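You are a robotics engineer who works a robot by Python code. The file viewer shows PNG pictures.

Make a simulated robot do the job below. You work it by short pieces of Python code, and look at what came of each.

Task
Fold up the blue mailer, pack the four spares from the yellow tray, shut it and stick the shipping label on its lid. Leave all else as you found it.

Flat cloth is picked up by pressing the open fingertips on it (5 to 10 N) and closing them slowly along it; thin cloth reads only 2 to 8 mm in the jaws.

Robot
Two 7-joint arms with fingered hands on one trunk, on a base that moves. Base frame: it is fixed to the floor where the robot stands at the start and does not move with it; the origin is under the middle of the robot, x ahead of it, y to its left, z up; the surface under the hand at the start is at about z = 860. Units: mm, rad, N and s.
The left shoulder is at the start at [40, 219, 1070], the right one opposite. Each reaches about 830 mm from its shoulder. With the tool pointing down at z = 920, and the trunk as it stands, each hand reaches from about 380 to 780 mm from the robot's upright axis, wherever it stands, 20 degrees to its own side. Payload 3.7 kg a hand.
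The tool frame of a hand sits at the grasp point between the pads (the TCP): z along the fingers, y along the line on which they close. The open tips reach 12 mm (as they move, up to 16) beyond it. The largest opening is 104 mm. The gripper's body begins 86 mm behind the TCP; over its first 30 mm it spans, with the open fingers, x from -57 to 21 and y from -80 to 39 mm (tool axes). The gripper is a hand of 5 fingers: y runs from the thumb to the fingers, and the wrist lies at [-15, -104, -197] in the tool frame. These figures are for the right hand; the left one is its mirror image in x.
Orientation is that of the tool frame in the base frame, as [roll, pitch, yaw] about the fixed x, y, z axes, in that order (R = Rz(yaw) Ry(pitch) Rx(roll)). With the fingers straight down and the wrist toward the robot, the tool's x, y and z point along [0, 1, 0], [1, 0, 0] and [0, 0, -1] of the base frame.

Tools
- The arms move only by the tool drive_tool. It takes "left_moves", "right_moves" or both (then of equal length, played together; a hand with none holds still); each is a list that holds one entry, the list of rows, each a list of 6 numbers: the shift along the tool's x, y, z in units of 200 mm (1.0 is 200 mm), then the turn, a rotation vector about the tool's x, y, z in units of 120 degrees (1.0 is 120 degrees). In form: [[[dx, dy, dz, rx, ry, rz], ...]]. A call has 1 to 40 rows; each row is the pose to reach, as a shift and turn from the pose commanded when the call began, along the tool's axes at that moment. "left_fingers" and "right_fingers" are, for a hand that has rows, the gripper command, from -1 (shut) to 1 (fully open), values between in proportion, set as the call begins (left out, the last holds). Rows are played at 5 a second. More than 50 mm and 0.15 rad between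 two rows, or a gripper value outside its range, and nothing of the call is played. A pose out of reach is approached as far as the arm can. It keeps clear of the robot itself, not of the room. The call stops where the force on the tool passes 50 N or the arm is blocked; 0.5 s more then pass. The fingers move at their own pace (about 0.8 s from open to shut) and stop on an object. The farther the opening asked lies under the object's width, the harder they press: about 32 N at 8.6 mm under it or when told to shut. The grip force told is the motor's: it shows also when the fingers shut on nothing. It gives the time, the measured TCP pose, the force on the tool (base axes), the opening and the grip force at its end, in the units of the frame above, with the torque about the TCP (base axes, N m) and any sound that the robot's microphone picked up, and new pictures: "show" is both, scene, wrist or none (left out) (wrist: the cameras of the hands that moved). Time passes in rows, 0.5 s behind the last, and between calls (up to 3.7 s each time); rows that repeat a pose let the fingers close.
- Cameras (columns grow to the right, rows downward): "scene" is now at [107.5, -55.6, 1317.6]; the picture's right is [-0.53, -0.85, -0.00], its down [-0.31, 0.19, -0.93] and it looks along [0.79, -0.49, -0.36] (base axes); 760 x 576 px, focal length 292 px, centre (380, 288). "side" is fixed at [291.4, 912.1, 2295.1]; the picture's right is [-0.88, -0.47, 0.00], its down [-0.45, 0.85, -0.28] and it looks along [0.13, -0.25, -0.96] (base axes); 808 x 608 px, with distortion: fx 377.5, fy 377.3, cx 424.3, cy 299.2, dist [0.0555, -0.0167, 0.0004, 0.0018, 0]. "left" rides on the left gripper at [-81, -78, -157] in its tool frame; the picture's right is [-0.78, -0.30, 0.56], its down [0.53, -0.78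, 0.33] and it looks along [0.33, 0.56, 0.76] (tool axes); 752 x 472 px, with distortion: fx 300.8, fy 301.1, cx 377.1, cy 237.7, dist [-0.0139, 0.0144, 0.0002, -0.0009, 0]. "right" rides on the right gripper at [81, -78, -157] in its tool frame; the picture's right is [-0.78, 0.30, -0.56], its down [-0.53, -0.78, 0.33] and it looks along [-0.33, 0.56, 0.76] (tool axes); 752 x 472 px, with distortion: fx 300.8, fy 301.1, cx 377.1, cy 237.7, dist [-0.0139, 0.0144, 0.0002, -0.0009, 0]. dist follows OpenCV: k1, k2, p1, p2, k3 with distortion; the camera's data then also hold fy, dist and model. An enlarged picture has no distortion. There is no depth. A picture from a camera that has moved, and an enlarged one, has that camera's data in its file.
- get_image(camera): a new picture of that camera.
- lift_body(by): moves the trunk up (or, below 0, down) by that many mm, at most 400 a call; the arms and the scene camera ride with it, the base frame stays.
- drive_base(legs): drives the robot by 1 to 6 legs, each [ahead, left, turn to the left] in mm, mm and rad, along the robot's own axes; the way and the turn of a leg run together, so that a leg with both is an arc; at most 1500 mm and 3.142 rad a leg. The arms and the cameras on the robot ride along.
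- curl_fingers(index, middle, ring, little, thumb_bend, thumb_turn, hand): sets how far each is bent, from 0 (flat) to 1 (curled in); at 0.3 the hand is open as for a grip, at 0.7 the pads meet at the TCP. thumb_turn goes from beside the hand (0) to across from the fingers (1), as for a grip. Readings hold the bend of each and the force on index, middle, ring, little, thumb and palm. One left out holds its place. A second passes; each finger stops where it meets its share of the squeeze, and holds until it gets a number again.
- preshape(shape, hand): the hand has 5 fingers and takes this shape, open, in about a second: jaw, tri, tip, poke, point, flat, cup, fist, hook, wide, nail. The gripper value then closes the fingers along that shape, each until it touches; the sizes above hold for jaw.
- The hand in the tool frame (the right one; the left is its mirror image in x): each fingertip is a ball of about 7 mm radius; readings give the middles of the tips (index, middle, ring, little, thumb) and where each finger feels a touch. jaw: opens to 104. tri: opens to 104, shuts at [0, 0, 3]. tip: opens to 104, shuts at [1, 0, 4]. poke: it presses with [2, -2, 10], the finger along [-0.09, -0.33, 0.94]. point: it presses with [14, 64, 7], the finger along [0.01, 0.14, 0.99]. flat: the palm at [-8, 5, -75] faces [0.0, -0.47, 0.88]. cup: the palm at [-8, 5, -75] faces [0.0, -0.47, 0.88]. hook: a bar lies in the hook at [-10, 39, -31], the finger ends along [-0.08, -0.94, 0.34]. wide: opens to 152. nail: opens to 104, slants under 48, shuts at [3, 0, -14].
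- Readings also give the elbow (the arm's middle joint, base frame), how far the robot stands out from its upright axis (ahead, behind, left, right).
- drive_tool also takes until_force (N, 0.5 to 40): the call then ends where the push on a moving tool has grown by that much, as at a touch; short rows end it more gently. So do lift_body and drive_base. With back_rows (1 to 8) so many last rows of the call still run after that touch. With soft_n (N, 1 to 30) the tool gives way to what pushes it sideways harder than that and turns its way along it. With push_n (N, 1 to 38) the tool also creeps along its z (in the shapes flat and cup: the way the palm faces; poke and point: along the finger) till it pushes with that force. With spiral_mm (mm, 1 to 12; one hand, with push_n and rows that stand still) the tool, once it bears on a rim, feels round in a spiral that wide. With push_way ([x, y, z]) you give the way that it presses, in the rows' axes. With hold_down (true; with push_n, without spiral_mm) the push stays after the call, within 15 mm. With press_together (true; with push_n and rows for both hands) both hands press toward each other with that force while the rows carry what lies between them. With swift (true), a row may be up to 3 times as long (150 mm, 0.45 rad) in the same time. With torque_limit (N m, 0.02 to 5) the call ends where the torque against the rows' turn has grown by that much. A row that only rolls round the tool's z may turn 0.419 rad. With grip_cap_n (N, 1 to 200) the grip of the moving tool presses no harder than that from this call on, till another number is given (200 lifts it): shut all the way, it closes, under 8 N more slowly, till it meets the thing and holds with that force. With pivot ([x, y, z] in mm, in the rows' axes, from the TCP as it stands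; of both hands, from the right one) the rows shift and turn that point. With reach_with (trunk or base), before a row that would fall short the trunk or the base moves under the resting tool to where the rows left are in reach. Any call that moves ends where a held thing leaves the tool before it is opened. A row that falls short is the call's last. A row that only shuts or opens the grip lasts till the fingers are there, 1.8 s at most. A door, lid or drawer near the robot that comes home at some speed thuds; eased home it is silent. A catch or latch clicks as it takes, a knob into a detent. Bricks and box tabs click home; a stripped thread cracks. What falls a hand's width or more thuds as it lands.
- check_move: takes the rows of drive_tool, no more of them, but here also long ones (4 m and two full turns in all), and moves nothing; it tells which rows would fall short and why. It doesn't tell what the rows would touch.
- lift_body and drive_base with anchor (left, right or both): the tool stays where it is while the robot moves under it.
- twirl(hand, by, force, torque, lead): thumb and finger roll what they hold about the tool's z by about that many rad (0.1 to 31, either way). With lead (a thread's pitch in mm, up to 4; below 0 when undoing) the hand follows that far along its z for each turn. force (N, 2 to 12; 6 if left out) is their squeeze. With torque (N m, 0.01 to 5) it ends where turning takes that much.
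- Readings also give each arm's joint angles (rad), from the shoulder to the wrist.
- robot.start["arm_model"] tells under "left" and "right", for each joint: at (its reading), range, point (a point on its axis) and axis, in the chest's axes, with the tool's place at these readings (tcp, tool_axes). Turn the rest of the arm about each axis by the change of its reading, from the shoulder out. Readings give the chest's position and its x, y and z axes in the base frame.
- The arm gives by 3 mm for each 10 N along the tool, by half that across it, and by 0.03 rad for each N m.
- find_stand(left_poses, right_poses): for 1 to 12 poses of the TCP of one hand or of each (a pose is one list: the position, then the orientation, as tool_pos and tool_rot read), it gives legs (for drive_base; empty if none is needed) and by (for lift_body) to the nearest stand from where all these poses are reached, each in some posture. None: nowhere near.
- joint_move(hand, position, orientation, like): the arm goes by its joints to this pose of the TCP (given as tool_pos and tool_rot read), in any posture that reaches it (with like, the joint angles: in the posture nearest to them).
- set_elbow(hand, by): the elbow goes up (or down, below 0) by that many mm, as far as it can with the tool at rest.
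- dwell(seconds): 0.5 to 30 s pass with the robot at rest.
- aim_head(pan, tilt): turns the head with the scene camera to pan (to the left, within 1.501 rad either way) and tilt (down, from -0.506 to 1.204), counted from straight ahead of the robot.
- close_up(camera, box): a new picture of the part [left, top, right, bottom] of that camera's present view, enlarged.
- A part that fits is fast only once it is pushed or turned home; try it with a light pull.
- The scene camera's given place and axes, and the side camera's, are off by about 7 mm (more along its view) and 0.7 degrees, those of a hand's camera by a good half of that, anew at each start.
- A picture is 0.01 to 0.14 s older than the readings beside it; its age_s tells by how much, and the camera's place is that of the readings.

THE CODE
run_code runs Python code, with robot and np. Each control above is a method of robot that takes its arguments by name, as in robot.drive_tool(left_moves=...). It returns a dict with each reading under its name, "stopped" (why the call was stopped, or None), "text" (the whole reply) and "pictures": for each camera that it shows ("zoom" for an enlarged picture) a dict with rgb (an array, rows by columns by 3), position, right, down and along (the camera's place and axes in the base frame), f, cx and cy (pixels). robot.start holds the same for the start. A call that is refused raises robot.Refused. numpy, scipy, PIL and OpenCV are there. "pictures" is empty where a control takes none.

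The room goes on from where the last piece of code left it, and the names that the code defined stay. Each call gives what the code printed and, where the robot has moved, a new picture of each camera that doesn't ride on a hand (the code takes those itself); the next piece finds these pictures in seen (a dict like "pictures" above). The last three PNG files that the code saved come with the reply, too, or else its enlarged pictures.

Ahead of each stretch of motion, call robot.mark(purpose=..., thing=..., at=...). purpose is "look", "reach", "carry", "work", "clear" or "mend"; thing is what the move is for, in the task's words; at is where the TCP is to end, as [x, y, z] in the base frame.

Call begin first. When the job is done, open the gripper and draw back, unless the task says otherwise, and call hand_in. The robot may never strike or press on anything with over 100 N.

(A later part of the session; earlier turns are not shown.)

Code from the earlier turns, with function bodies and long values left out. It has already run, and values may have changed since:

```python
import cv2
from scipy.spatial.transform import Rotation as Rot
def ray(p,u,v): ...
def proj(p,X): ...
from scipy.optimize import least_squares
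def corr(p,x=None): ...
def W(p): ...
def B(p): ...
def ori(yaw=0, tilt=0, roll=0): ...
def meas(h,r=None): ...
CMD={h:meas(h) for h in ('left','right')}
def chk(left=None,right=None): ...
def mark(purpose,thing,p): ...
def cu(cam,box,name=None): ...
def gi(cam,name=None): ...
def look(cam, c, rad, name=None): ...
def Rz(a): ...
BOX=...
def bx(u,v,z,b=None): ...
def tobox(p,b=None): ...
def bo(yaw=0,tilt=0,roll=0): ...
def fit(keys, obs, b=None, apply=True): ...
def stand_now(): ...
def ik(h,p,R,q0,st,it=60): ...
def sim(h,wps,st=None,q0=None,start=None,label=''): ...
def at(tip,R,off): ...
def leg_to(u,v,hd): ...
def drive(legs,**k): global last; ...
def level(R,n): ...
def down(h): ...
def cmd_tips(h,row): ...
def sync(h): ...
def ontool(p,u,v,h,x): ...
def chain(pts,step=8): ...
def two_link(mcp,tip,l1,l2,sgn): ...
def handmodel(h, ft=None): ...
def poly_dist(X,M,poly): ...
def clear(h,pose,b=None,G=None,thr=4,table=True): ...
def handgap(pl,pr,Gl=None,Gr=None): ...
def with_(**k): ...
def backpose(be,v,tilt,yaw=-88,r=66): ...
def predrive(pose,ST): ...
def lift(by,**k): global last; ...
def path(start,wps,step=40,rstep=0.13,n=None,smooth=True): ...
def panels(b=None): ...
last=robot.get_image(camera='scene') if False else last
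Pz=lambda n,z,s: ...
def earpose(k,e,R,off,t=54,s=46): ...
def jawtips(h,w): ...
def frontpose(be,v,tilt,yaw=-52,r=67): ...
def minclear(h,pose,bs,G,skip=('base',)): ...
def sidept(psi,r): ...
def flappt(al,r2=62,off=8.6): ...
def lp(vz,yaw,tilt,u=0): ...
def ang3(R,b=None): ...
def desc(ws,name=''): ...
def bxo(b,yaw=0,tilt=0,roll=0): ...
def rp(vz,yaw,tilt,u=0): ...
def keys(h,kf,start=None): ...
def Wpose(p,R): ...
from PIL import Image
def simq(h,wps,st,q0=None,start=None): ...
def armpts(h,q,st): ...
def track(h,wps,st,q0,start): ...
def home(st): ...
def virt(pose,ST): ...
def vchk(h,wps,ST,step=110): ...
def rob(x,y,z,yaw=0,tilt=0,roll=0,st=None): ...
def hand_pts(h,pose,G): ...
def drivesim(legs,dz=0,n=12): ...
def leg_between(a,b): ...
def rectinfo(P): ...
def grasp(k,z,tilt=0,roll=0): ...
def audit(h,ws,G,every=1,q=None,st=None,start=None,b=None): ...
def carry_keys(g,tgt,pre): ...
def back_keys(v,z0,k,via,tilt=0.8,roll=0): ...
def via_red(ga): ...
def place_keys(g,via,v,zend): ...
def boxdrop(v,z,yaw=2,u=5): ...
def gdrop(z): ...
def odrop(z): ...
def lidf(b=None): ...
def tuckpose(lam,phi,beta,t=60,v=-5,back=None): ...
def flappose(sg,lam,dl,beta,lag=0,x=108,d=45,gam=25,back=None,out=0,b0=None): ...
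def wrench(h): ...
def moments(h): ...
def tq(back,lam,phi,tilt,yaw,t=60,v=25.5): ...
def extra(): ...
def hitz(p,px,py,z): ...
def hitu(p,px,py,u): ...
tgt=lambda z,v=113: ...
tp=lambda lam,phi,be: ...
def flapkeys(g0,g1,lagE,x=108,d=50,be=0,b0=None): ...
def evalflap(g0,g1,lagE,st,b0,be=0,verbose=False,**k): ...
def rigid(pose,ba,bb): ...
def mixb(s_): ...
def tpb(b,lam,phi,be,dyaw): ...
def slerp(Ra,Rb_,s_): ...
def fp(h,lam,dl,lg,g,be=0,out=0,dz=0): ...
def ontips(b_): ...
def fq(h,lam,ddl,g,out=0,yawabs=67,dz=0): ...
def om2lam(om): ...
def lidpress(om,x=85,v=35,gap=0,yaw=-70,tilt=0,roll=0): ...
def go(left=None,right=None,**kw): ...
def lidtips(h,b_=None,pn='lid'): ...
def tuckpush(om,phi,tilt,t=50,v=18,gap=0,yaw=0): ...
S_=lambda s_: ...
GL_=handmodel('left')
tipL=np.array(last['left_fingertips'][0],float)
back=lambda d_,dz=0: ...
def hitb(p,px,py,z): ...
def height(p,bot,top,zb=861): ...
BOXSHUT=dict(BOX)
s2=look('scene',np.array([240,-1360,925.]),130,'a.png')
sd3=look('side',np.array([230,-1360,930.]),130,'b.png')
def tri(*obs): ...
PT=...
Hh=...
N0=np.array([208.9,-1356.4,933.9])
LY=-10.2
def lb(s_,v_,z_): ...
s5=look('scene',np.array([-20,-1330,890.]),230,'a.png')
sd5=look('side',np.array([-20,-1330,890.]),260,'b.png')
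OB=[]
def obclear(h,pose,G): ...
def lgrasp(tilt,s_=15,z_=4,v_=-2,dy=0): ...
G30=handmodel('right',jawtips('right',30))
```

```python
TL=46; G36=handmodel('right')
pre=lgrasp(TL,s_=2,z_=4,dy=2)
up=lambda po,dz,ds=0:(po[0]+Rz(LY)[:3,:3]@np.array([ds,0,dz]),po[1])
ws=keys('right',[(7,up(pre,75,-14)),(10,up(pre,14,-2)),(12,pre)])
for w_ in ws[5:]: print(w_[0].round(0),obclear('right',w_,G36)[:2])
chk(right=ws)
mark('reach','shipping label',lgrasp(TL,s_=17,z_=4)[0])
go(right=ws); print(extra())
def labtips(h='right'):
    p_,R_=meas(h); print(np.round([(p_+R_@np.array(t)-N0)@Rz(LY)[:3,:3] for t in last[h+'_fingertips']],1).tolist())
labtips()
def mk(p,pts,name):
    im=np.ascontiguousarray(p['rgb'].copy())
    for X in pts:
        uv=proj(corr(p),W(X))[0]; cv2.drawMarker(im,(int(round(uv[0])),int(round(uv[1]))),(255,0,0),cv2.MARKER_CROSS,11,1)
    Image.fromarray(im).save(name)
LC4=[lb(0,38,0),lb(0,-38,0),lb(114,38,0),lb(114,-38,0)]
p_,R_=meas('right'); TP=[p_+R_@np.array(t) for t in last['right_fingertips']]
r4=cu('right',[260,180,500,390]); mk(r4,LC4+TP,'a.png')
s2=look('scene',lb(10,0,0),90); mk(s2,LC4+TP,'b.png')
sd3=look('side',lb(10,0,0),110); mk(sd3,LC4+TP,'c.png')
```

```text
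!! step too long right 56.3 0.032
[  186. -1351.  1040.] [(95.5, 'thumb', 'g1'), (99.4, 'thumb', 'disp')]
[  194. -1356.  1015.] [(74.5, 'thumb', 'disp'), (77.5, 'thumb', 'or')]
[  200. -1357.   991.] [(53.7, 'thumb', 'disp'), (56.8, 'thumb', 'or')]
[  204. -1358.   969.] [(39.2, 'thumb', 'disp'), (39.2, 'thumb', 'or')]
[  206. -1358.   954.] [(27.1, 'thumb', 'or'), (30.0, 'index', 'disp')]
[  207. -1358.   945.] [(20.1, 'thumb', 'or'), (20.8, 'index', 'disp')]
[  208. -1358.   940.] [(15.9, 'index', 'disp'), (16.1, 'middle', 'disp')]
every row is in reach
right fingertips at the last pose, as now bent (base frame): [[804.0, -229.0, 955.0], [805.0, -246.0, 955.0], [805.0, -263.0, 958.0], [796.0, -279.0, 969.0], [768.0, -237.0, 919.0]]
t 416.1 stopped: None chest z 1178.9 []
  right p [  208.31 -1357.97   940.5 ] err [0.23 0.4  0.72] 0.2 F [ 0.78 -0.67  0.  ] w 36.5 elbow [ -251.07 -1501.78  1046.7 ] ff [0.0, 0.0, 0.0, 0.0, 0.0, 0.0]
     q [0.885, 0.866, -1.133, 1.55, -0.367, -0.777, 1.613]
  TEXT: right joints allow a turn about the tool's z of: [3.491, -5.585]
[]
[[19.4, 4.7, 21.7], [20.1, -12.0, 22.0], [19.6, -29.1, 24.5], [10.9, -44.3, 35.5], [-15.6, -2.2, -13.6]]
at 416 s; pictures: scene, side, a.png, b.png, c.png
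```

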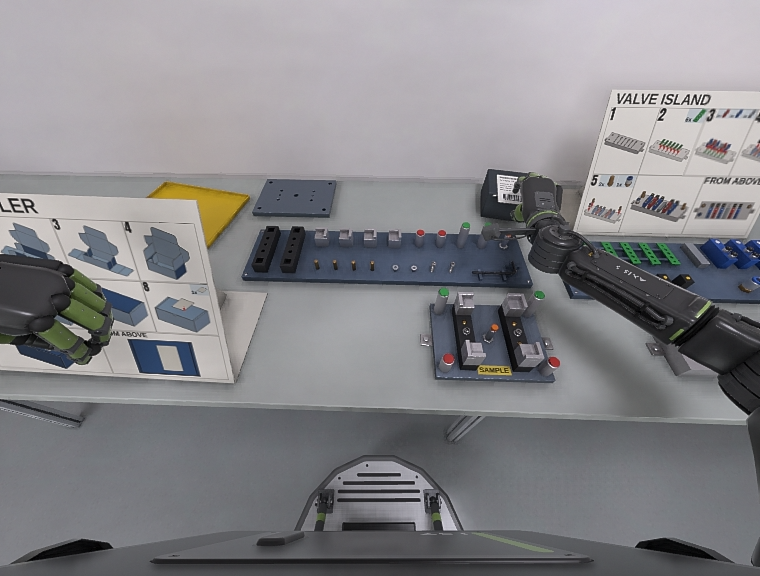

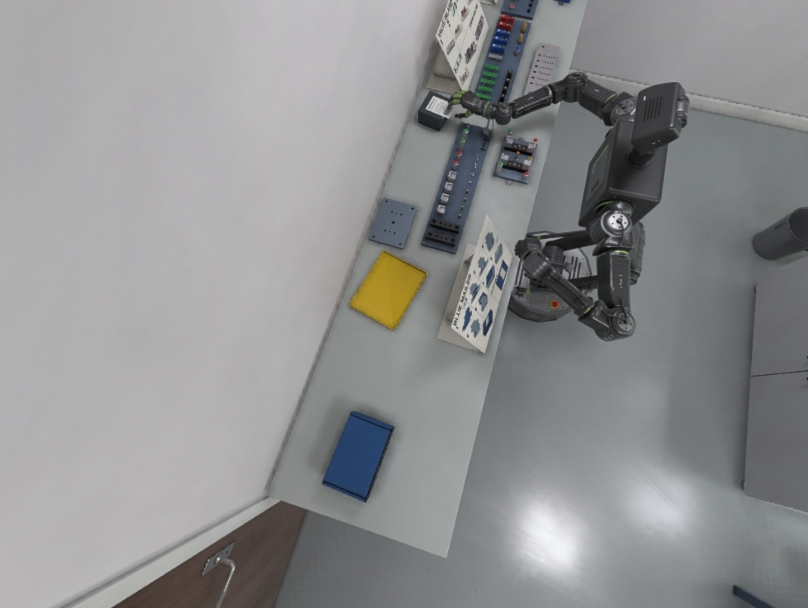

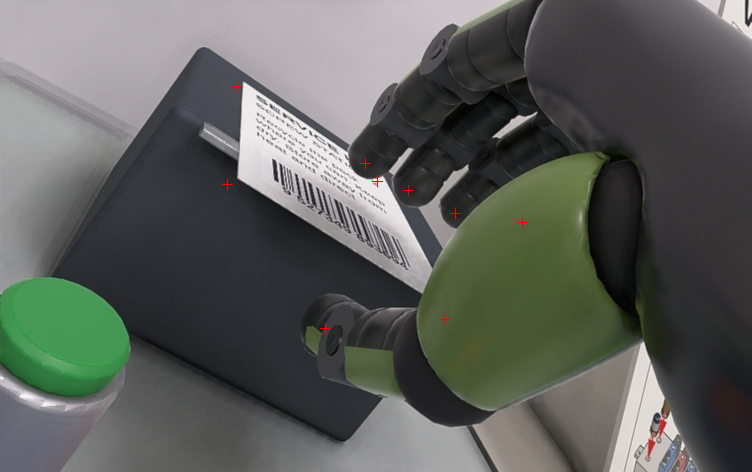

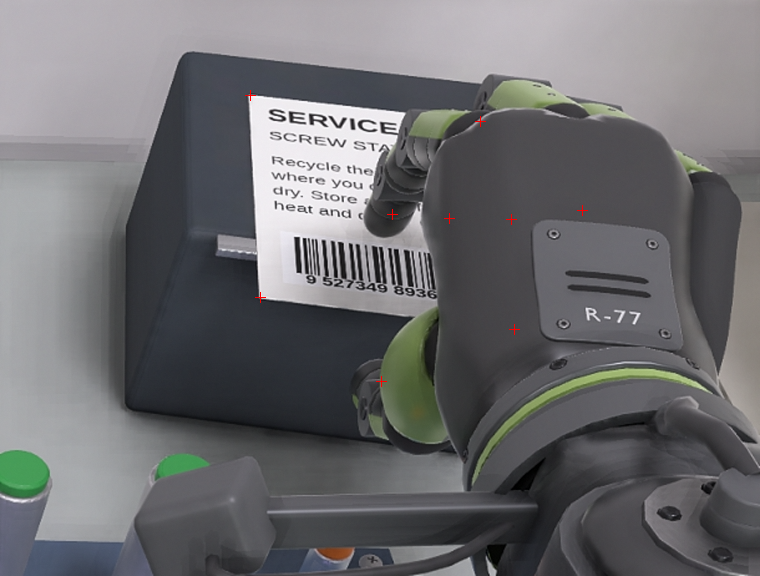

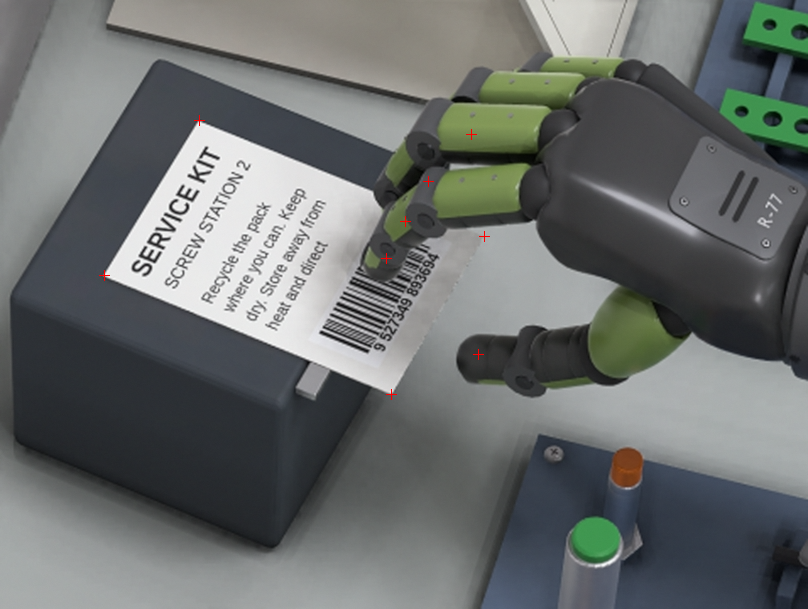

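```python
g=lgrasp(TL,s_=16,z_=3,v_=-3,dy=1)
ws=keys('right',[(3,g)])
go(right=ws,grip_cap_n=14); labtips()
ws=keys('right',[(2,g),(6,lgrasp(TL,s_=16,z_=5.5,v_=-3,dy=1))])
go(right=ws,rf=-1); print(extra()); labtips()
r4=cu('right',[260,180,500,390],'a.png')
s2=look('scene',lb(10,0,0),90,'b.png')
sd3=look('side',lb(10,0,0),110,'c.png')
```

```text
t 417.0 stopped: None chest z 1178.9 []
  right p [  222.06 -1361.56   940.  ] err [0.55 0.23 0.43] 0.4 F [-0.02  0.41  0.3 ] w 36.5 elbow [ -241.49 -1496.02  1044.1 ] ff [0.1, 0.0, 0.1, 0.1, 0.1, 0.0]
     q [0.902, 0.834, -1.127, 1.485, -0.36, -0.759, 1.6]
  TEXT: right joints allow a turn about the tool's z of: [3.142, -5.585]
[[33.7, 3.3, 21.1], [34.1, -13.4, 21.5], [33.4, -30.5, 24.0], [24.4, -45.6, 35.0], [-1.5, -3.1, -14.1]]
t 420.0 stopped: None chest z 1180.1 []
  right p [  221.61 -1361.78   943.6 ] err [-0.08  0.07  1.62] 0.5 F [-0.97  0.72  2.8 ] w 5.4 elbow [ -242.15 -1496.29  1045.4 ] ff [6.6, 4.2, 2.7, 0.1, 12.1, 0.0]
     q [0.902, 0.831, -1.124, 1.487, -0.368, -0.761, 1.6]
  TEXT: right joints allow a turn about the tool's z of: [2.967, -5.585]
[]
[[21.4, 2.4, 11.8], [23.0, -13.4, 14.2], [17.4, -30.2, 13.3], [9.6, -47.4, 23.6], [7.5, -3.1, 0.3]]
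at 420 s; pictures: scene, side, a.png, b.png, c.png
```

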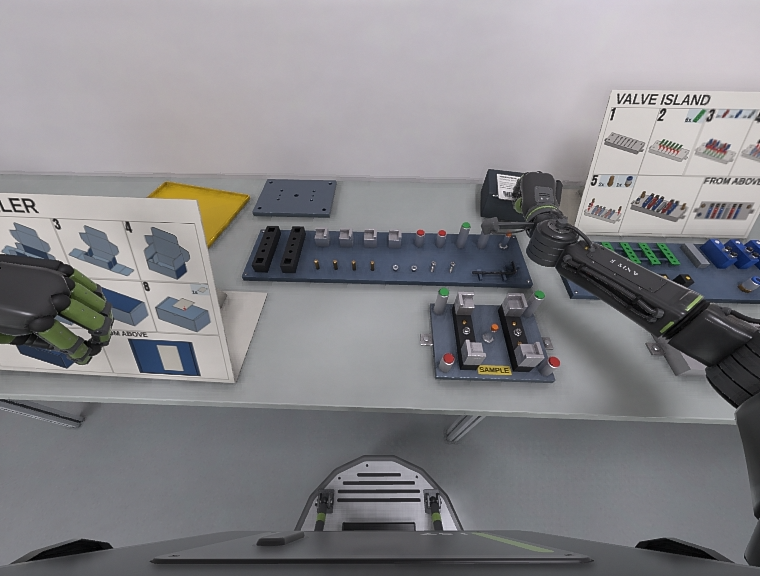

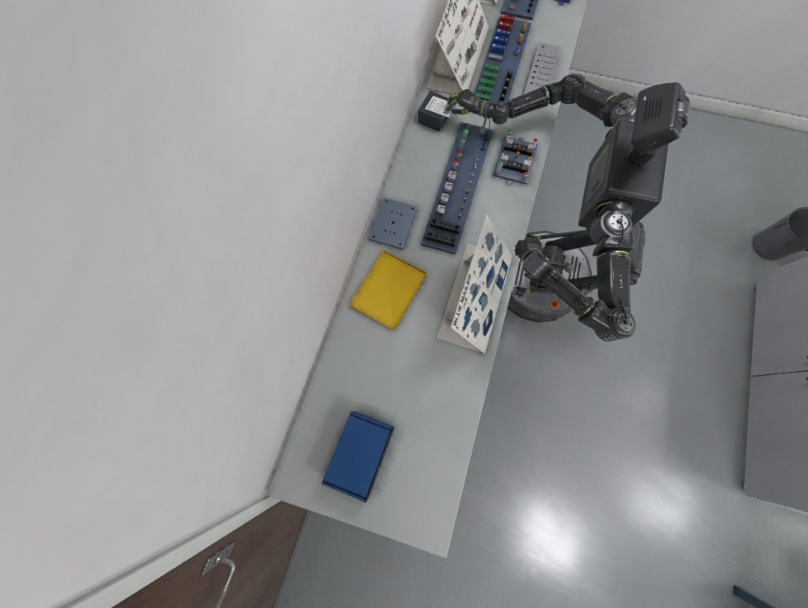

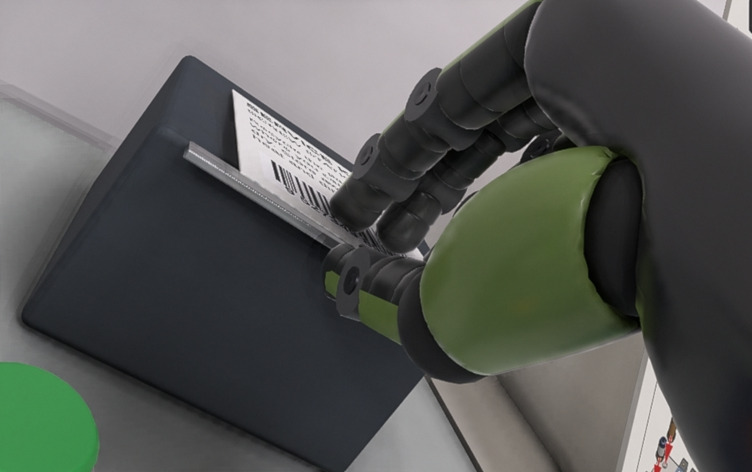

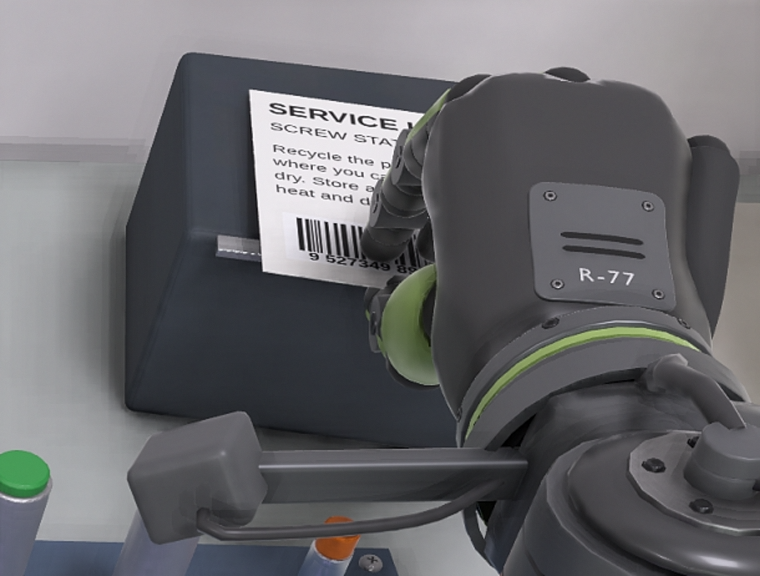

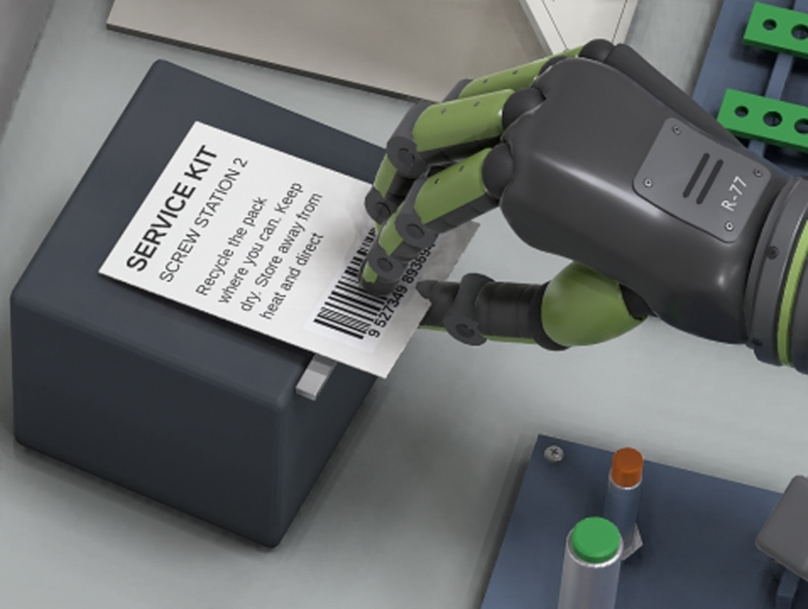

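```python
ws=keys('right',[(2,lgrasp(48,s_=19,z_=18,v_=-3,dy=1)),(5,lgrasp(55,s_=27,z_=40,v_=-3,dy=1)),(8,lgrasp(60,s_=35,z_=62,v_=-3,dy=1)),(10,lgrasp(60,s_=33,z_=90,v_=-3,dy=1))])
GRl=handmodel('right')
for w_ in ws[::2]: print(obclear('right',w_,GRl)[:2])
mark('carry','shipping label',BOXSHUT and bx(-46,-20,112,BOXSHUT))
go(right=ws); print(extra()); labtips()
r4=cu('right',[220,150,500,390],'a.png')
s2=look('scene',lb(60,0,60),110,'b.png')
sd3=look('side',lb(60,0,60),110,'c.png')
```

```text
[(8.1, 'thumb', 'disp'), (10.2, 'index', 'disp')]
[(13.9, 'thumb', 'disp'), (24.0, 'index', 'disp')]
[(25.3, 'thumb', 'disp'), (35.8, 'flange', 'Sg1')]
[(34.4, 'thumb', 'disp'), (36.9, 'flange', 'Sg1')]
[(51.1, 'flange', 'Sg1'), (52.8, 'thumb', 'disp')]
t 422.4 stopped: None chest z 1179.6 []
  right p [  238.25 -1364.75  1024.3 ] err [ 0.56 -0.21 -1.7 ] 0.3 F [-0.16 -0.27 -0.8 ] w 2.6 elbow [ -239.71 -1492.92  1048.7 ] ff [6.8, 1.5, 1.3, 0.0, 9.4, 0.0]
     q [0.911, 0.82, -1.04, 1.494, -0.627, -0.764, 1.73]
  TEXT: right joints allow a turn about the tool's z of: [4.887, -5.411]
[]
[[36.5, 3.3, 92.4], [34.5, -14.7, 92.8], [31.1, -30.1, 92.3], [22.4, -45.2, 99.7], [27.9, -1.9, 84.6]]
at 422 s; pictures: scene, side, a.png, b.png, c.png
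```

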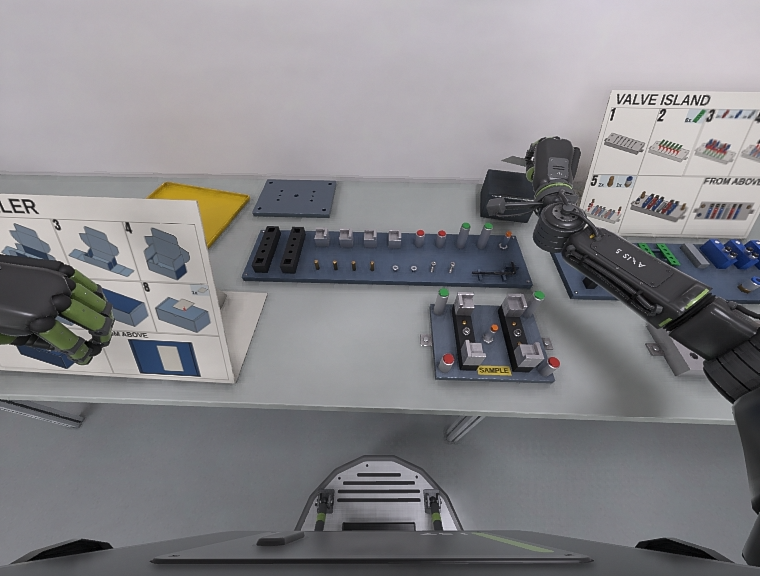

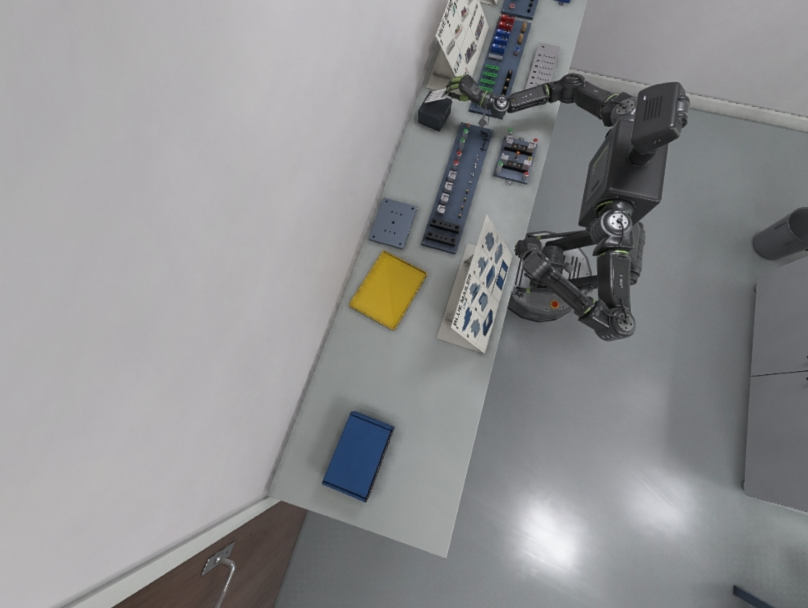

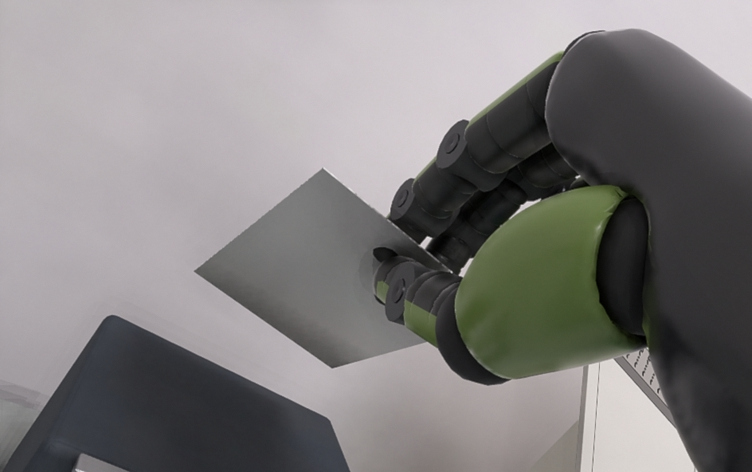

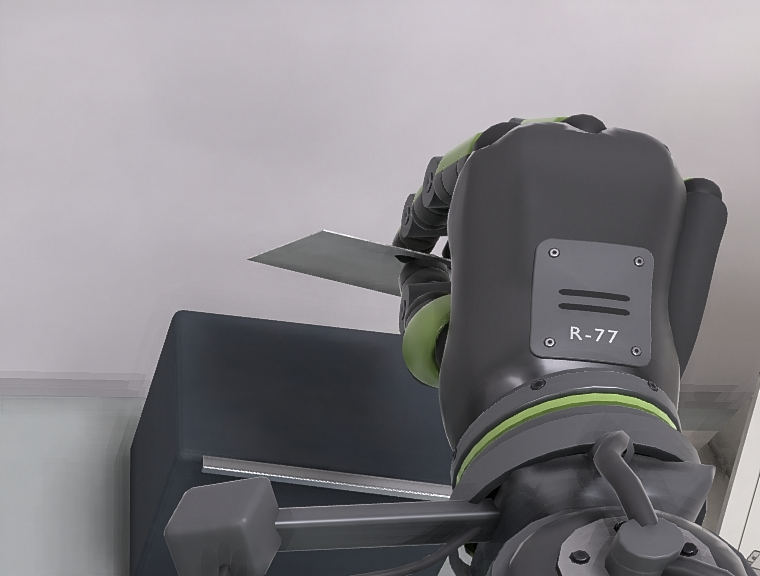

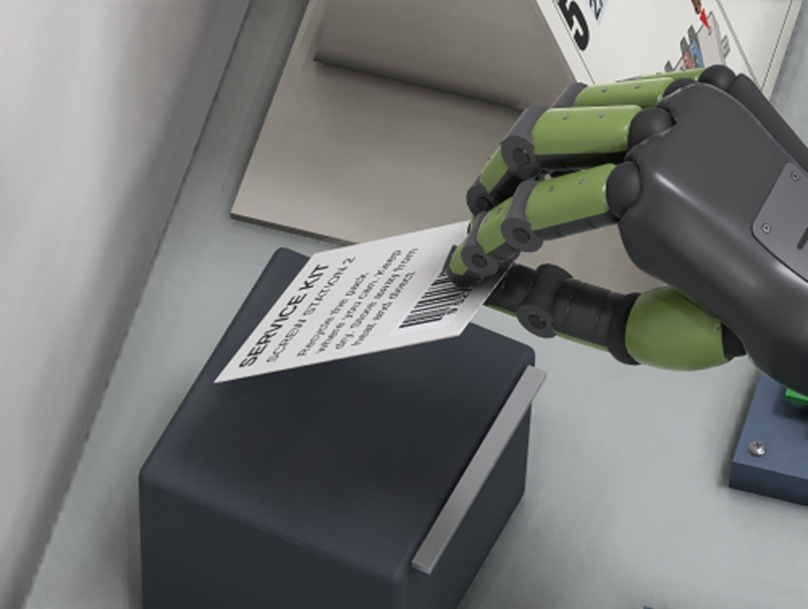

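```python
LCN={'NL':(0,38,0),'NR':(0,-38,0),'FL':(114,38,0),'FR':(114,-38,0)}
def fitlabel(obs,p0,R0):
    def f(x):
        R=Rot.from_rotvec(x[3:]).as_matrix()@R0; res=[]
        for p,px,py,k in obs:
            oo,d=ray(corr(p),px,py); d=d/np.linalg.norm(d); e=W(p0+x[:3]+R@np.array(LCN[k],float))-oo; res+=list(e-d*(e@d))
        return np.array(res)
    s_=least_squares(f,np.zeros(6),x_scale=[1,1,1,.01,.01,.01]); print('res',np.linalg.norm(s_.fun.reshape(-1,3),axis=1).round(1))
    return p0+s_.x[:3],Rot.from_rotvec(s_.x[3:]).as_matrix()@R0
ob=[(r4,323,168,'NL'),(r4,195,271,'FL'),(r4,332,367,'FR'),(s2,324,230,'NL'),(s2,247,260,'FL'),(sd3,215,382,'FL'),(sd3,314,254,'FR'),(sd3,462,336,'NL')]
pl_,Rl_=fitlabel(ob,lb(25,0,95),Rz(LY)[:3,:3]@Rot.from_euler('y',35,degrees=True).as_matrix())
print(pl_,Rot.from_matrix(Rl_).as_euler('ZYX',degrees=True))
p_,R_=meas('right'); LT=(R_.T@(pl_-p_),R_.T@Rl_); print('in tool',LT[0].round(1),LT[1].round(2))
print('tips in label frame',np.round([(p_+R_@np.array(t)-pl_)@Rl_ for t in last['right_fingertips']],1).tolist())
```

```text
res [1.8 2.3 1.4 0.8 1.6 1.2 1.9 0.9]
[  228.78 -1358.89  1031.94] [-8.42 33.72  6.86]
in tool [  4.3   1.4 -12.7] [[ 0.01  0.99 -0.11]
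 [-0.06  0.11  0.99]
 [ 1.   -0.    0.06]]
tips in label frame [[16.9, 2.2, 4.2], [14.5, -15.6, 5.3], [11.6, -31.2, 4.6], [-0.1, -45.8, 7.4], [14.0, -4.1, -6.5]]
at 422 s; pictures: none, as the robot has not moved
```

```python
BOX.update(BOXSHUT); ZL=80.5
def labpose(alpha,h=0,uf=56.5,vc=-19.6,yaw=0,roll=0):
    Rl=Rz(BOX['th']+yaw)[:3,:3]@Rot.from_euler('y',alpha,degrees=True).as_matrix()@Rot.from_euler('x',roll,degrees=True).as_matrix()
    pn=bx(uf,vc,ZL+h)-Rl@np.array([114,0,0.]); R=Rl@LT[1].T
    return (pn-R@LT[0],R)
STR=(-465,150,-8,1180)
for al in(33,30,27):
    po=labpose(al); q,e1_,e2_,J=ik('right',*po,[1.0,0.38,-1.57,1.9,-0.6,-1.39,1.6],STR)
    print(al,tobox(po[0]).round(0),ang3(po[1]),q.round(2),J[3].round(0),J[5].round(0),clear('right',po,BOX,GRl,25))
pl=at(bx(40,-15,ZL+15),bo(-65,5,10),tipL); q,e1_,e2_,J=ik('left',*pl,[1.5,0.47,-1.6,1.38,1.55,-0.79,-0.26],STR); print(q.round(2),np.linalg.norm(J[5]-J[1]),handgap(pl,labpose(30),GL_,GRl))
trR=rob(535,-170,1250,-3,54,0)
ws=keys('right',[(3,(CMD['right'][0]+[-22,14,62],CMD['right'][1])),(9,trR)])
chk(right=ws); sim('right',[ws[3],trR])
```

```text
33 [-28. -24. 136.] [ 12.67 -60.05 -11.09] [ 1.08  0.46 -1.57  1.84 -0.65 -1.27  1.62] [-219. -230. 1043.] [-112.   41. 1006.] []
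30 [-31. -24. 131.] [ 13.94 -62.97 -12.54] [ 1.05  0.46 -1.59  1.81 -0.74 -1.28  1.66] [-222. -228. 1037.] [-115.   41.  990.] ['thumb-front 23', 'thumb-lid 22', 'thumb-tuck 22']
27 [-34. -24. 126.] [ 15.54 -65.87 -14.31] [ 1.03  0.45 -1.61  1.79 -0.83 -1.3   1.71] [-225. -226. 1030.] [-117.   41.  974.] ['thumb-front 16', 'thumb-lid 15', 'thumb-tuck 15']
[ 1.5   0.24 -1.54  0.97  1.64 -0.8  -0.46] 558.9912063153731 (30, 'camera', 'index')
!! step too long right 58.1 0.045
every row is in reach
right fingertips at the last pose, as now bent (base frame): [[614.0, -120.0, 1251.0], [615.0, -138.0, 1252.0], [614.0, -154.0, 1252.0], [608.0, -171.0, 1261.0], [606.0, -127.0, 1244.0]]
 right [  201.95 -1340.33  1111.69] q [1.04, 0.9, -1.04, 1.75, -0.33, -0.91, 1.47] margin 0.77 j4 worst 0 elbow [ -243.35 -1507.84  1083.05] wrist [  -20.73 -1320.46  1120.89]
 right [   58.58 -1215.92  1250.  ] q [1.39, 0.8, -0.96, 2.26, 0.22, -1.53, 1.13] margin 0.25 j4 worst 0 elbow [ -199.86 -1485.14  1151.65] wrist [ -162.78 -1224.69  1281.63]
at 422 s; pictures: scene, side
```

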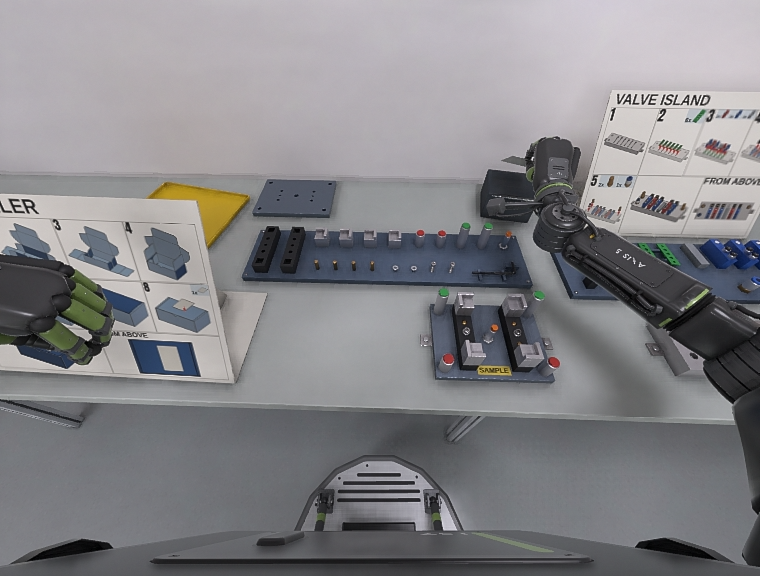

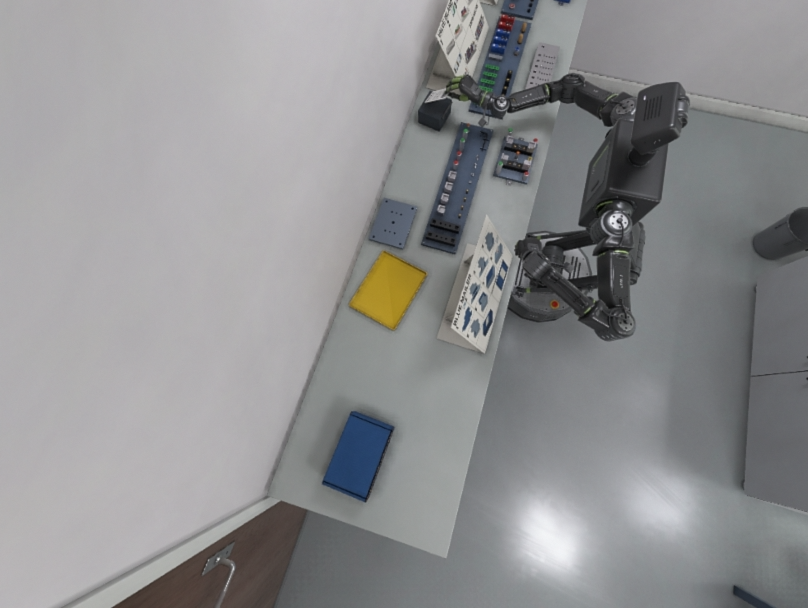

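```python
ws=keys('right',[(3,(CMD['right'][0]+[-25,18,66],CMD['right'][1])),(10,trR)])
go(right=ws); print(extra())
leg=leg_to(*STR[:3]); res=drivesim([leg],n=12)
for r_ in res: print(r_)
ok=min(int(x.split()[2]) for r_ in res for x in r_[1:])>55
if ok and not last['stopped']:
    drive([leg]); print(extra())
r4=cu('right',[220,150,500,390],'a.png')
s2=cu('scene',[300,160,480,300],'b.png'); sd2=look('side',bx(0,0,80),170,'c.png')
```

```text
t 425.3 stopped: None chest z 1179.6 []
  right p [   57.08 -1217.14  1250.3 ] err [-1.17 -0.76  0.85] 0.3 F [ 0.59 -0.12 -0.6 ] w 0.0 elbow [ -195.06 -1487.57  1152.6 ] ff [7.7, 1.4, 0.9, 0.0, 9.9, 0.0]
     q [1.401, 0.808, -0.962, 2.288, 0.227, -1.552, 1.127]
  TEXT: right joints allow a turn about the tool's z of: [0.524, -4.363]
[]
[[-487.0, -958.0, 1.0], 'left card 92 box 580', 'right card 256 box 1038']
[[-492.0, -858.0, -0.0], 'left card 94 box 510', 'right card 191 box 950']
[[-495.0, -757.0, -1.0], 'left card 96 box 442', 'right card 157 box 864']
[[-497.0, -656.0, -2.0], 'left card 108 box 384', 'right card 112 box 780']
[[-498.0, -555.0, -3.0], 'left card 166 box 333', 'right card 108 box 698']
[[-498.0, -454.0, -3.0], 'left card 245 box 281', 'right card 107 box 619']
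[[-496.0, -353.0, -4.0], 'left card 332 box 254', 'right card 107 box 546']
[[-492.0, -253.0, -5.0], 'left card 423 box 251', 'right card 107 box 480']
[[-487.0, -152.0, -6.0], 'left card 516 box 249', 'right card 110 box 424']
[[-481.0, -51.0, -6.0], 'left card 600 box 248', 'right card 135 box 370']
[[-474.0, 50.0, -7.0], 'left card 681 box 272', 'right card 140 box 319']
[[-465.0, 150.0, -8.0], 'left card 767 box 321', 'right card 156 box 290']
stand [-486.9  133.9   -6.2 1178.9]
t 431.9 stopped: None chest z 1178.9 []
  left p [-199.16  432.31 1054.1 ] err [-0.36  1.04 -0.9 ] 0.1 F [-0.29  0.06 -1.  ] w 0.1 elbow [-438.81  663.6  1185.8 ] ff [0.0, 0.0, 0.0, 0.0, 0.0, 0.0]
     q [1.588, 1.784, -1.312, 2.194, 2.288, -1.456, -1.019]
  right p [  22.69  -96.86 1250.1 ] err [ 0.85 -0.11 -0.34] 0.1 F [-0.26 -0.25  0.  ] w 0.0 elbow [-265.84 -331.76 1151.7 ] ff [8.8, 1.3, 1.7, 0.0, 11.8, 0.0]
     q [1.4, 0.812, -0.96, 2.286, 0.229, -1.546, 1.127]
[]
at 432 s; pictures: scene, side, a.png, b.png, c.png
```

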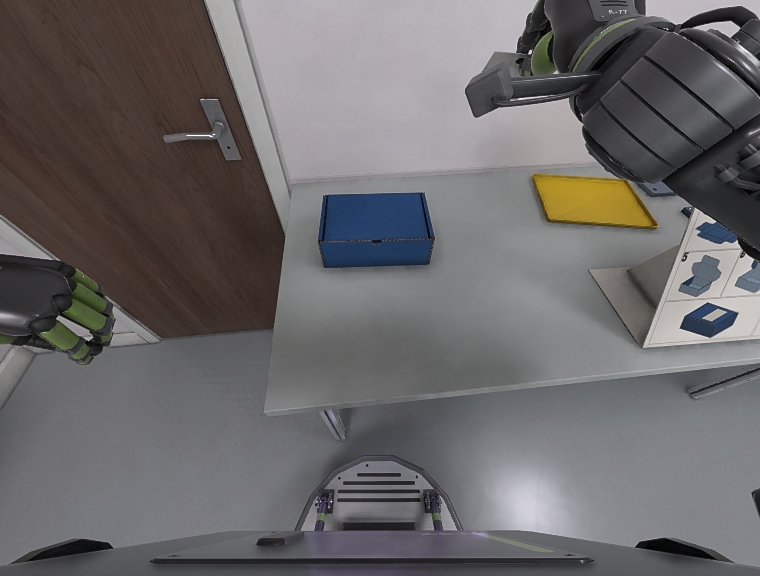

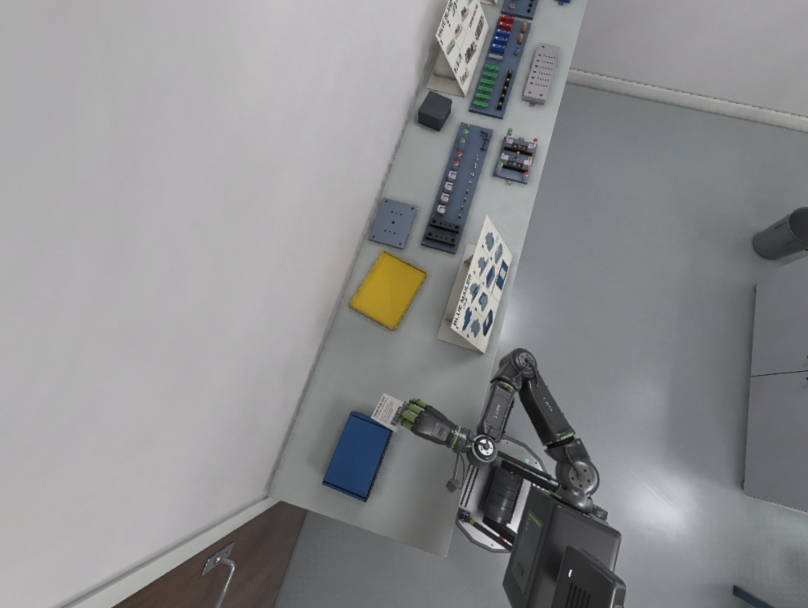

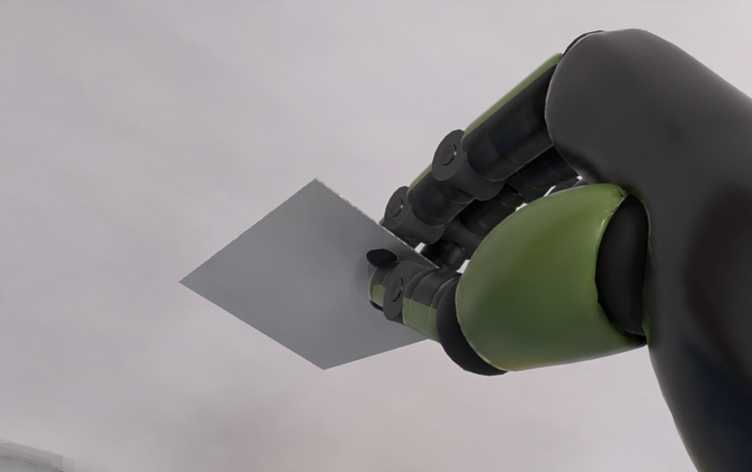

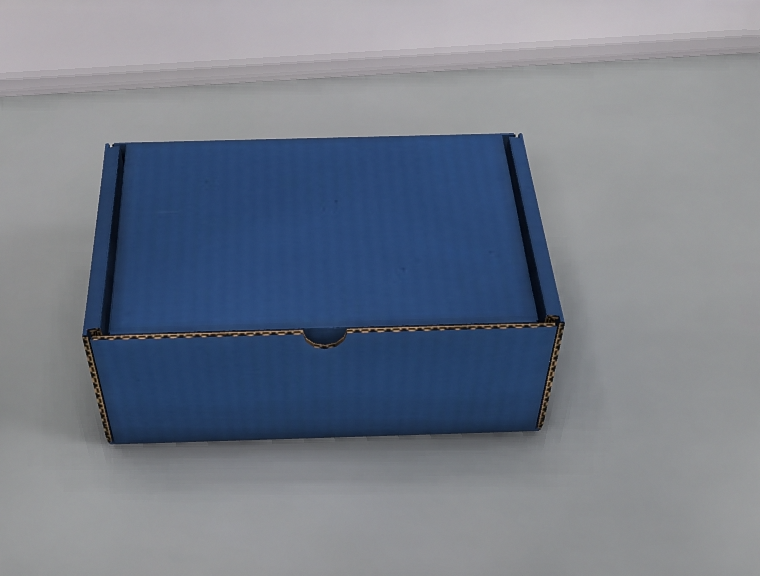

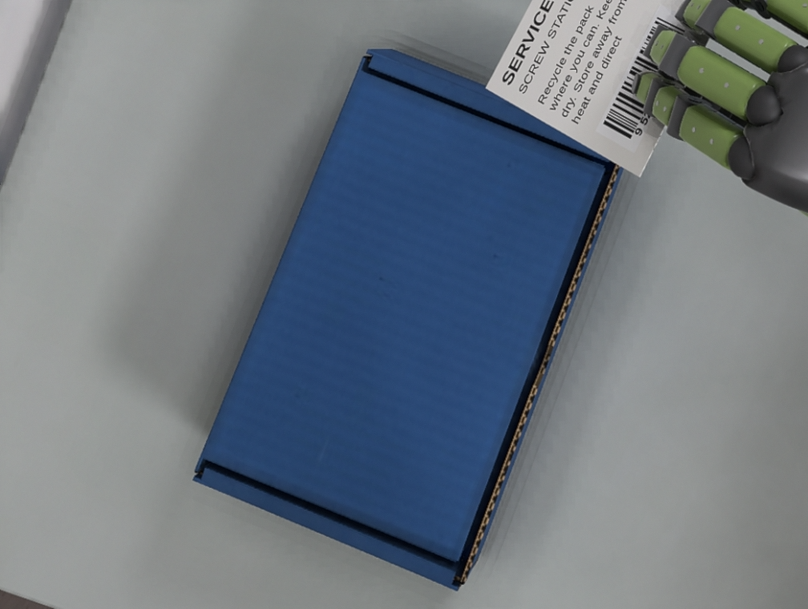

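```python
fit(['u','v','th'],[(s2,91,338,'front',79,-115.5),(s2,556,324,'front',79,115.5),(s2,109,443,'base',-77.5,119.4,-1.4),(s2,543,430,'base',-77.5,-119.4,-1.4),(s2,114,144,'back',80,115.5,0),(s2,514,133,'back',80,-115.5,0)],apply=False)
fit(['u','v','th'],[(s2,91,338,'front',79,-115.5),(s2,556,324,'front',79,115.5),(s2,109,443,'base',-77.5,119.4,-1.4),(s2,543,430,'base',-77.5,-119.4,-1.4),(s2,114,144,'back',80,115.5,0),(s2,514,133,'back',80,-115.5,0),(sd2,463,580,'front',79,-115.5),(sd2,195,470,'back',80,115.5,0),(sd2,365,57,'back',80,-115.5,0)])
p_,R_=meas('right')
pl_,Rl_=fitlabel([(r4,316,178,'NL'),(r4,179,282,'FL'),(r4,324,370,'FR'),(sd2,486,87,'FL'),(sd2,639,177,'NL')],p_+R_@LT[0],R_@LT[1])
LT=(R_.T@(pl_-p_),R_.T@Rl_); print('in tool',LT[0].round(1),LT[1].round(3))
print('tips in label frame',np.round([(p_+R_@np.array(t)-pl_)@Rl_ for t in last['right_fingertips']],1).tolist())
GRl=handmodel('right'); GL_=handmodel('left'); tipL=np.array(last['left_fingertips'][0],float); print(tipL)
hov=labpose(31,h=10); print(tobox(hov[0]),ang3(hov[1]))
LP=dict(yaw=-68,tilt=8,roll=6)
pinL=lambda z,u=42,v=-17: at(bx(u,v,z),bo(LP['yaw'],LP['tilt'],LP['roll']),tipL)
L0=CMD['left']
wsL=keys('left',[(8,(np.array([50,235,1060.]),slerp(L0[1],pinL(0)[1],0.6))),(14,pinL(150,u=50,v=20)),(16,pinL(135,u=50,v=0))])
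wsR=keys('right',[(9,(hov[0]+[-15,-20,80],slerp(CMD['right'][1],hov[1],0.8))),(14,(hov[0]+[0,0,10],hov[1])),(16,hov)])
print([handgap(a,b_,GL_,GRl)[0] for a,b_ in zip(wsL,wsR)],handgap(pinL(95),labpose(25),GL_,GRl))
audit('left',wsL,GL_,every=4); audit('right',wsR,GRl,every=4); sim('left',[pinL(90),pinL(90,u=48,v=-48)])
chk(left=wsL,right=wsR)
```

```text
{'u': 141.4, 'v': 74.2, 'th': -3.7} res mm [0.77 0.51 0.28 1.27 0.16 0.56]
{'u': 140.9, 'v': 74.2, 'th': -3.7} res mm [1.04 0.75 0.24 1.05 0.42 0.69 0.85 0.15 1.12]
res [0.3 0.2 0.3 0.4 0.2]
in tool [  4.7   0.7 -11.1] [[ 0.03  1.   -0.06]
 [-0.1   0.06  0.99]
 [ 0.99 -0.02  0.1 ]]
tips in label frame [[14.2, 3.1, 3.5], [15.1, -14.1, 5.6], [10.3, -32.7, 4.9], [-3.3, -47.9, 4.1], [15.6, -5.2, -6.6]]
[-6.7 -1.8  2.3]
[-31.41 -24.59 144.16] [  8.13 -64.38  -8.58]
[324, 277, 234, 194, 161, 137, 125, 126, 118, 96, 83, 73, 70, 69, 65, 63] (54, 'camera', 'index')
 1 [-165.  406. 1057.] hand-box 299 sL arm-box 387 hand-card 765 arm-card 764  m 0.37/4 e0 elbow [-394.  666. 1184.]
 5 [ -36.  308. 1060.] hand-box 172 sL arm-box 284 hand-card 665 arm-card 725  m 0.65/4 e0 elbow [-253.  616. 1184.]
 9 [  80.  209. 1058.] hand-box 104 sL arm-box 218 hand-card 578 arm-card 639  m 0.89/6 e0 elbow [-158.  522. 1187.]
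13 [ 191.  108. 1024.] hand-box 71 lid arm-box 163 hand-card 517 arm-card 564  m 0.64/2 e0 elbow [-108.  372. 1177.]
16 [ 197.   72. 1001.] hand-box 48 lid arm-box 141 hand-card 488 arm-card 531  m 0.51/2 e0 elbow [-108.  329. 1169.]
 1 [  33.  -76. 1230.] hand-box 269 sR arm-box 308 hand-card 297 arm-card 149  m 0.24/4 e0 elbow [-258. -317. 1139.]
 5 [  69.   -9. 1154.] hand-box 186 lid arm-box 215 hand-card 349 arm-card 130  m 0.38/4 e0 elbow [-231. -272. 1089.]
 9 [  93.   32. 1087.] hand-box 117 lid arm-box 143 hand-card 380 arm-card 135  m 0.56/4 e0 elbow [-226. -241. 1052.]
13 [ 107.   51. 1026.] hand-box 55 lid arm-box 88 hand-card 390 arm-card 145  m 0.72/4 e0 elbow [-230. -222. 1025.]
16 [ 108.   52. 1007.] hand-box 35 lid arm-box 77 hand-card 391 arm-card 147  m 0.74/6 e0 elbow [-234. -219. 1017.]
 left [188.29  55.15 956.01] q [1.45, 0.1, -1.39, 0.59, 1.86, -0.91, -0.87] margin 0.50 j2 worst 0 elbow [-110.12  325.95 1144.05] wrist [ 143.41  178.15 1137.37]
 left [192.27  23.82 956.01] q [1.47, -0.08, -1.36, 0.32, 1.89, -0.94, -0.99] margin 0.28 j4 worst 0 elbow [-118.65  270.1  1150.98] wrist [ 147.41  146.82 1137.37]
every row is in reach
left fingertips at the last pose, as now bent (base frame): [[475.0, 1159.0, 998.0], [492.0, 1165.0, 1000.0], [505.0, 1171.0, 1003.0], [517.0, 1178.0, 1018.0], [485.0, 1154.0, 1005.0]]
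right fingertips at the last pose, as now bent (base frame): [[401.0, 1132.0, 1007.0], [404.0, 1114.0, 1009.0], [402.0, 1096.0, 1011.0], [393.0, 1080.0, 1017.0], [397.0, 1124.0, 999.0]]
at 432 s; pictures: scene, side
```

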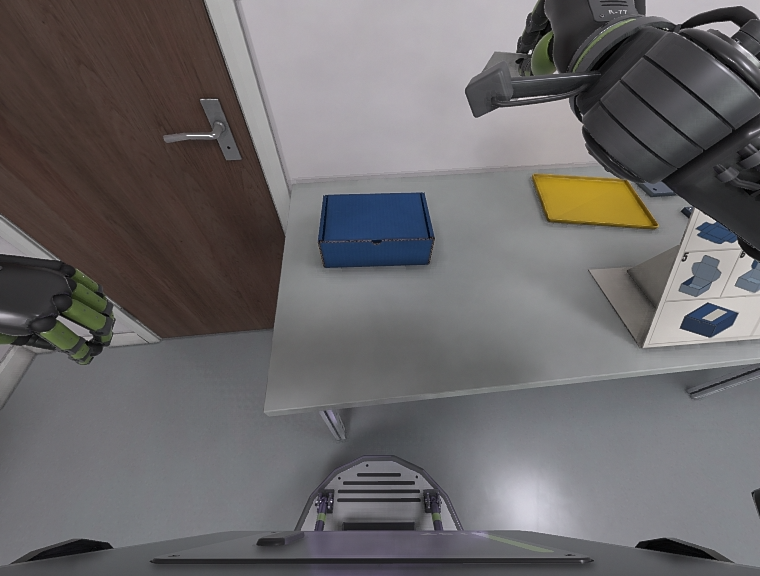

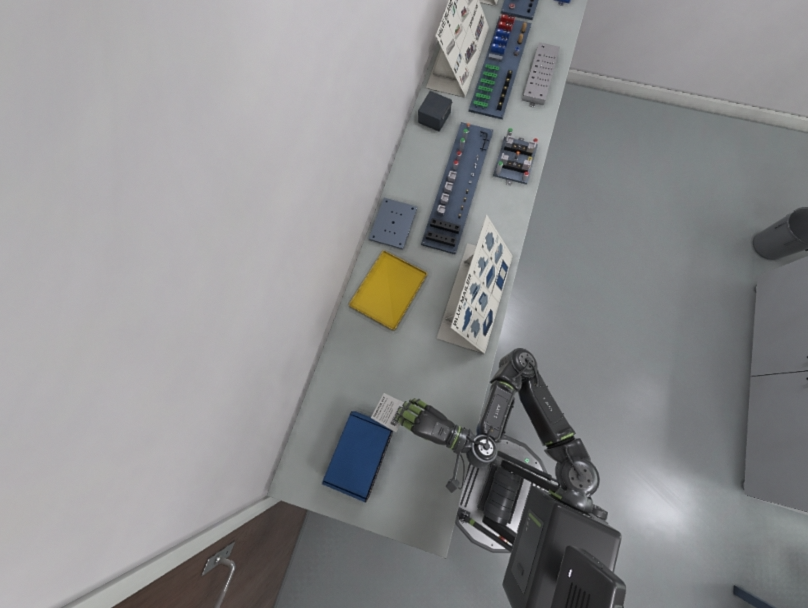

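```python
LP=dict(yaw=-63,tilt=8,roll=6)
wsL=keys('left',[(8,(np.array([45,240,1060.]),slerp(L0[1],pinL(0)[1],0.6))),(13,pinL(152,u=42,v=50)),(16,pinL(128,u=46,v=18))])
mark('carry','shipping label',labpose(22)[0])
go(left=wsL,right=wsR); print(extra())
r4=cu('right',[150,150,500,450],'a.png')
s2=cu('scene',[310,160,450,280],'b.png'); sd2=look('side',bx(0,-15,90),130,'c.png'); l4=gi('left')
```

```text
t 436.1 stopped: None chest z 1181.7 []
  left p [194.39  89.58 993.7 ] err [-0.16 -0.81 -0.2 ] 0.3 F [-0.44  0.81 -0.6 ] w 0.1 elbow [-108.42  372.42 1162.2 ] ff [0.1, 0.0, 0.0, 0.0, 0.0, 0.0]
     q [1.499, 0.253, -1.407, 0.817, 1.775, -0.909, -0.665]
  right p [ 110.16   51.35 1007.1 ] err [ 1.94 -0.64  0.45] 0.4 F [-1.1   0.13  0.7 ] w 0.0 elbow [-232.02 -218.69 1015.4 ] ff [10.5, 1.1, 2.6, 0.0, 14.2, 0.0]
     q [0.972, 0.394, -1.447, 1.756, -0.778, -1.281, 1.587]
  TEXT: left joints allow a turn about the tool's z of: [0.349, -2.094] | right joints allow a turn about the tool's z of: [1.92, -2.094]
[]
at 436 s; pictures: scene, side, a.png, b.png, c.png
```

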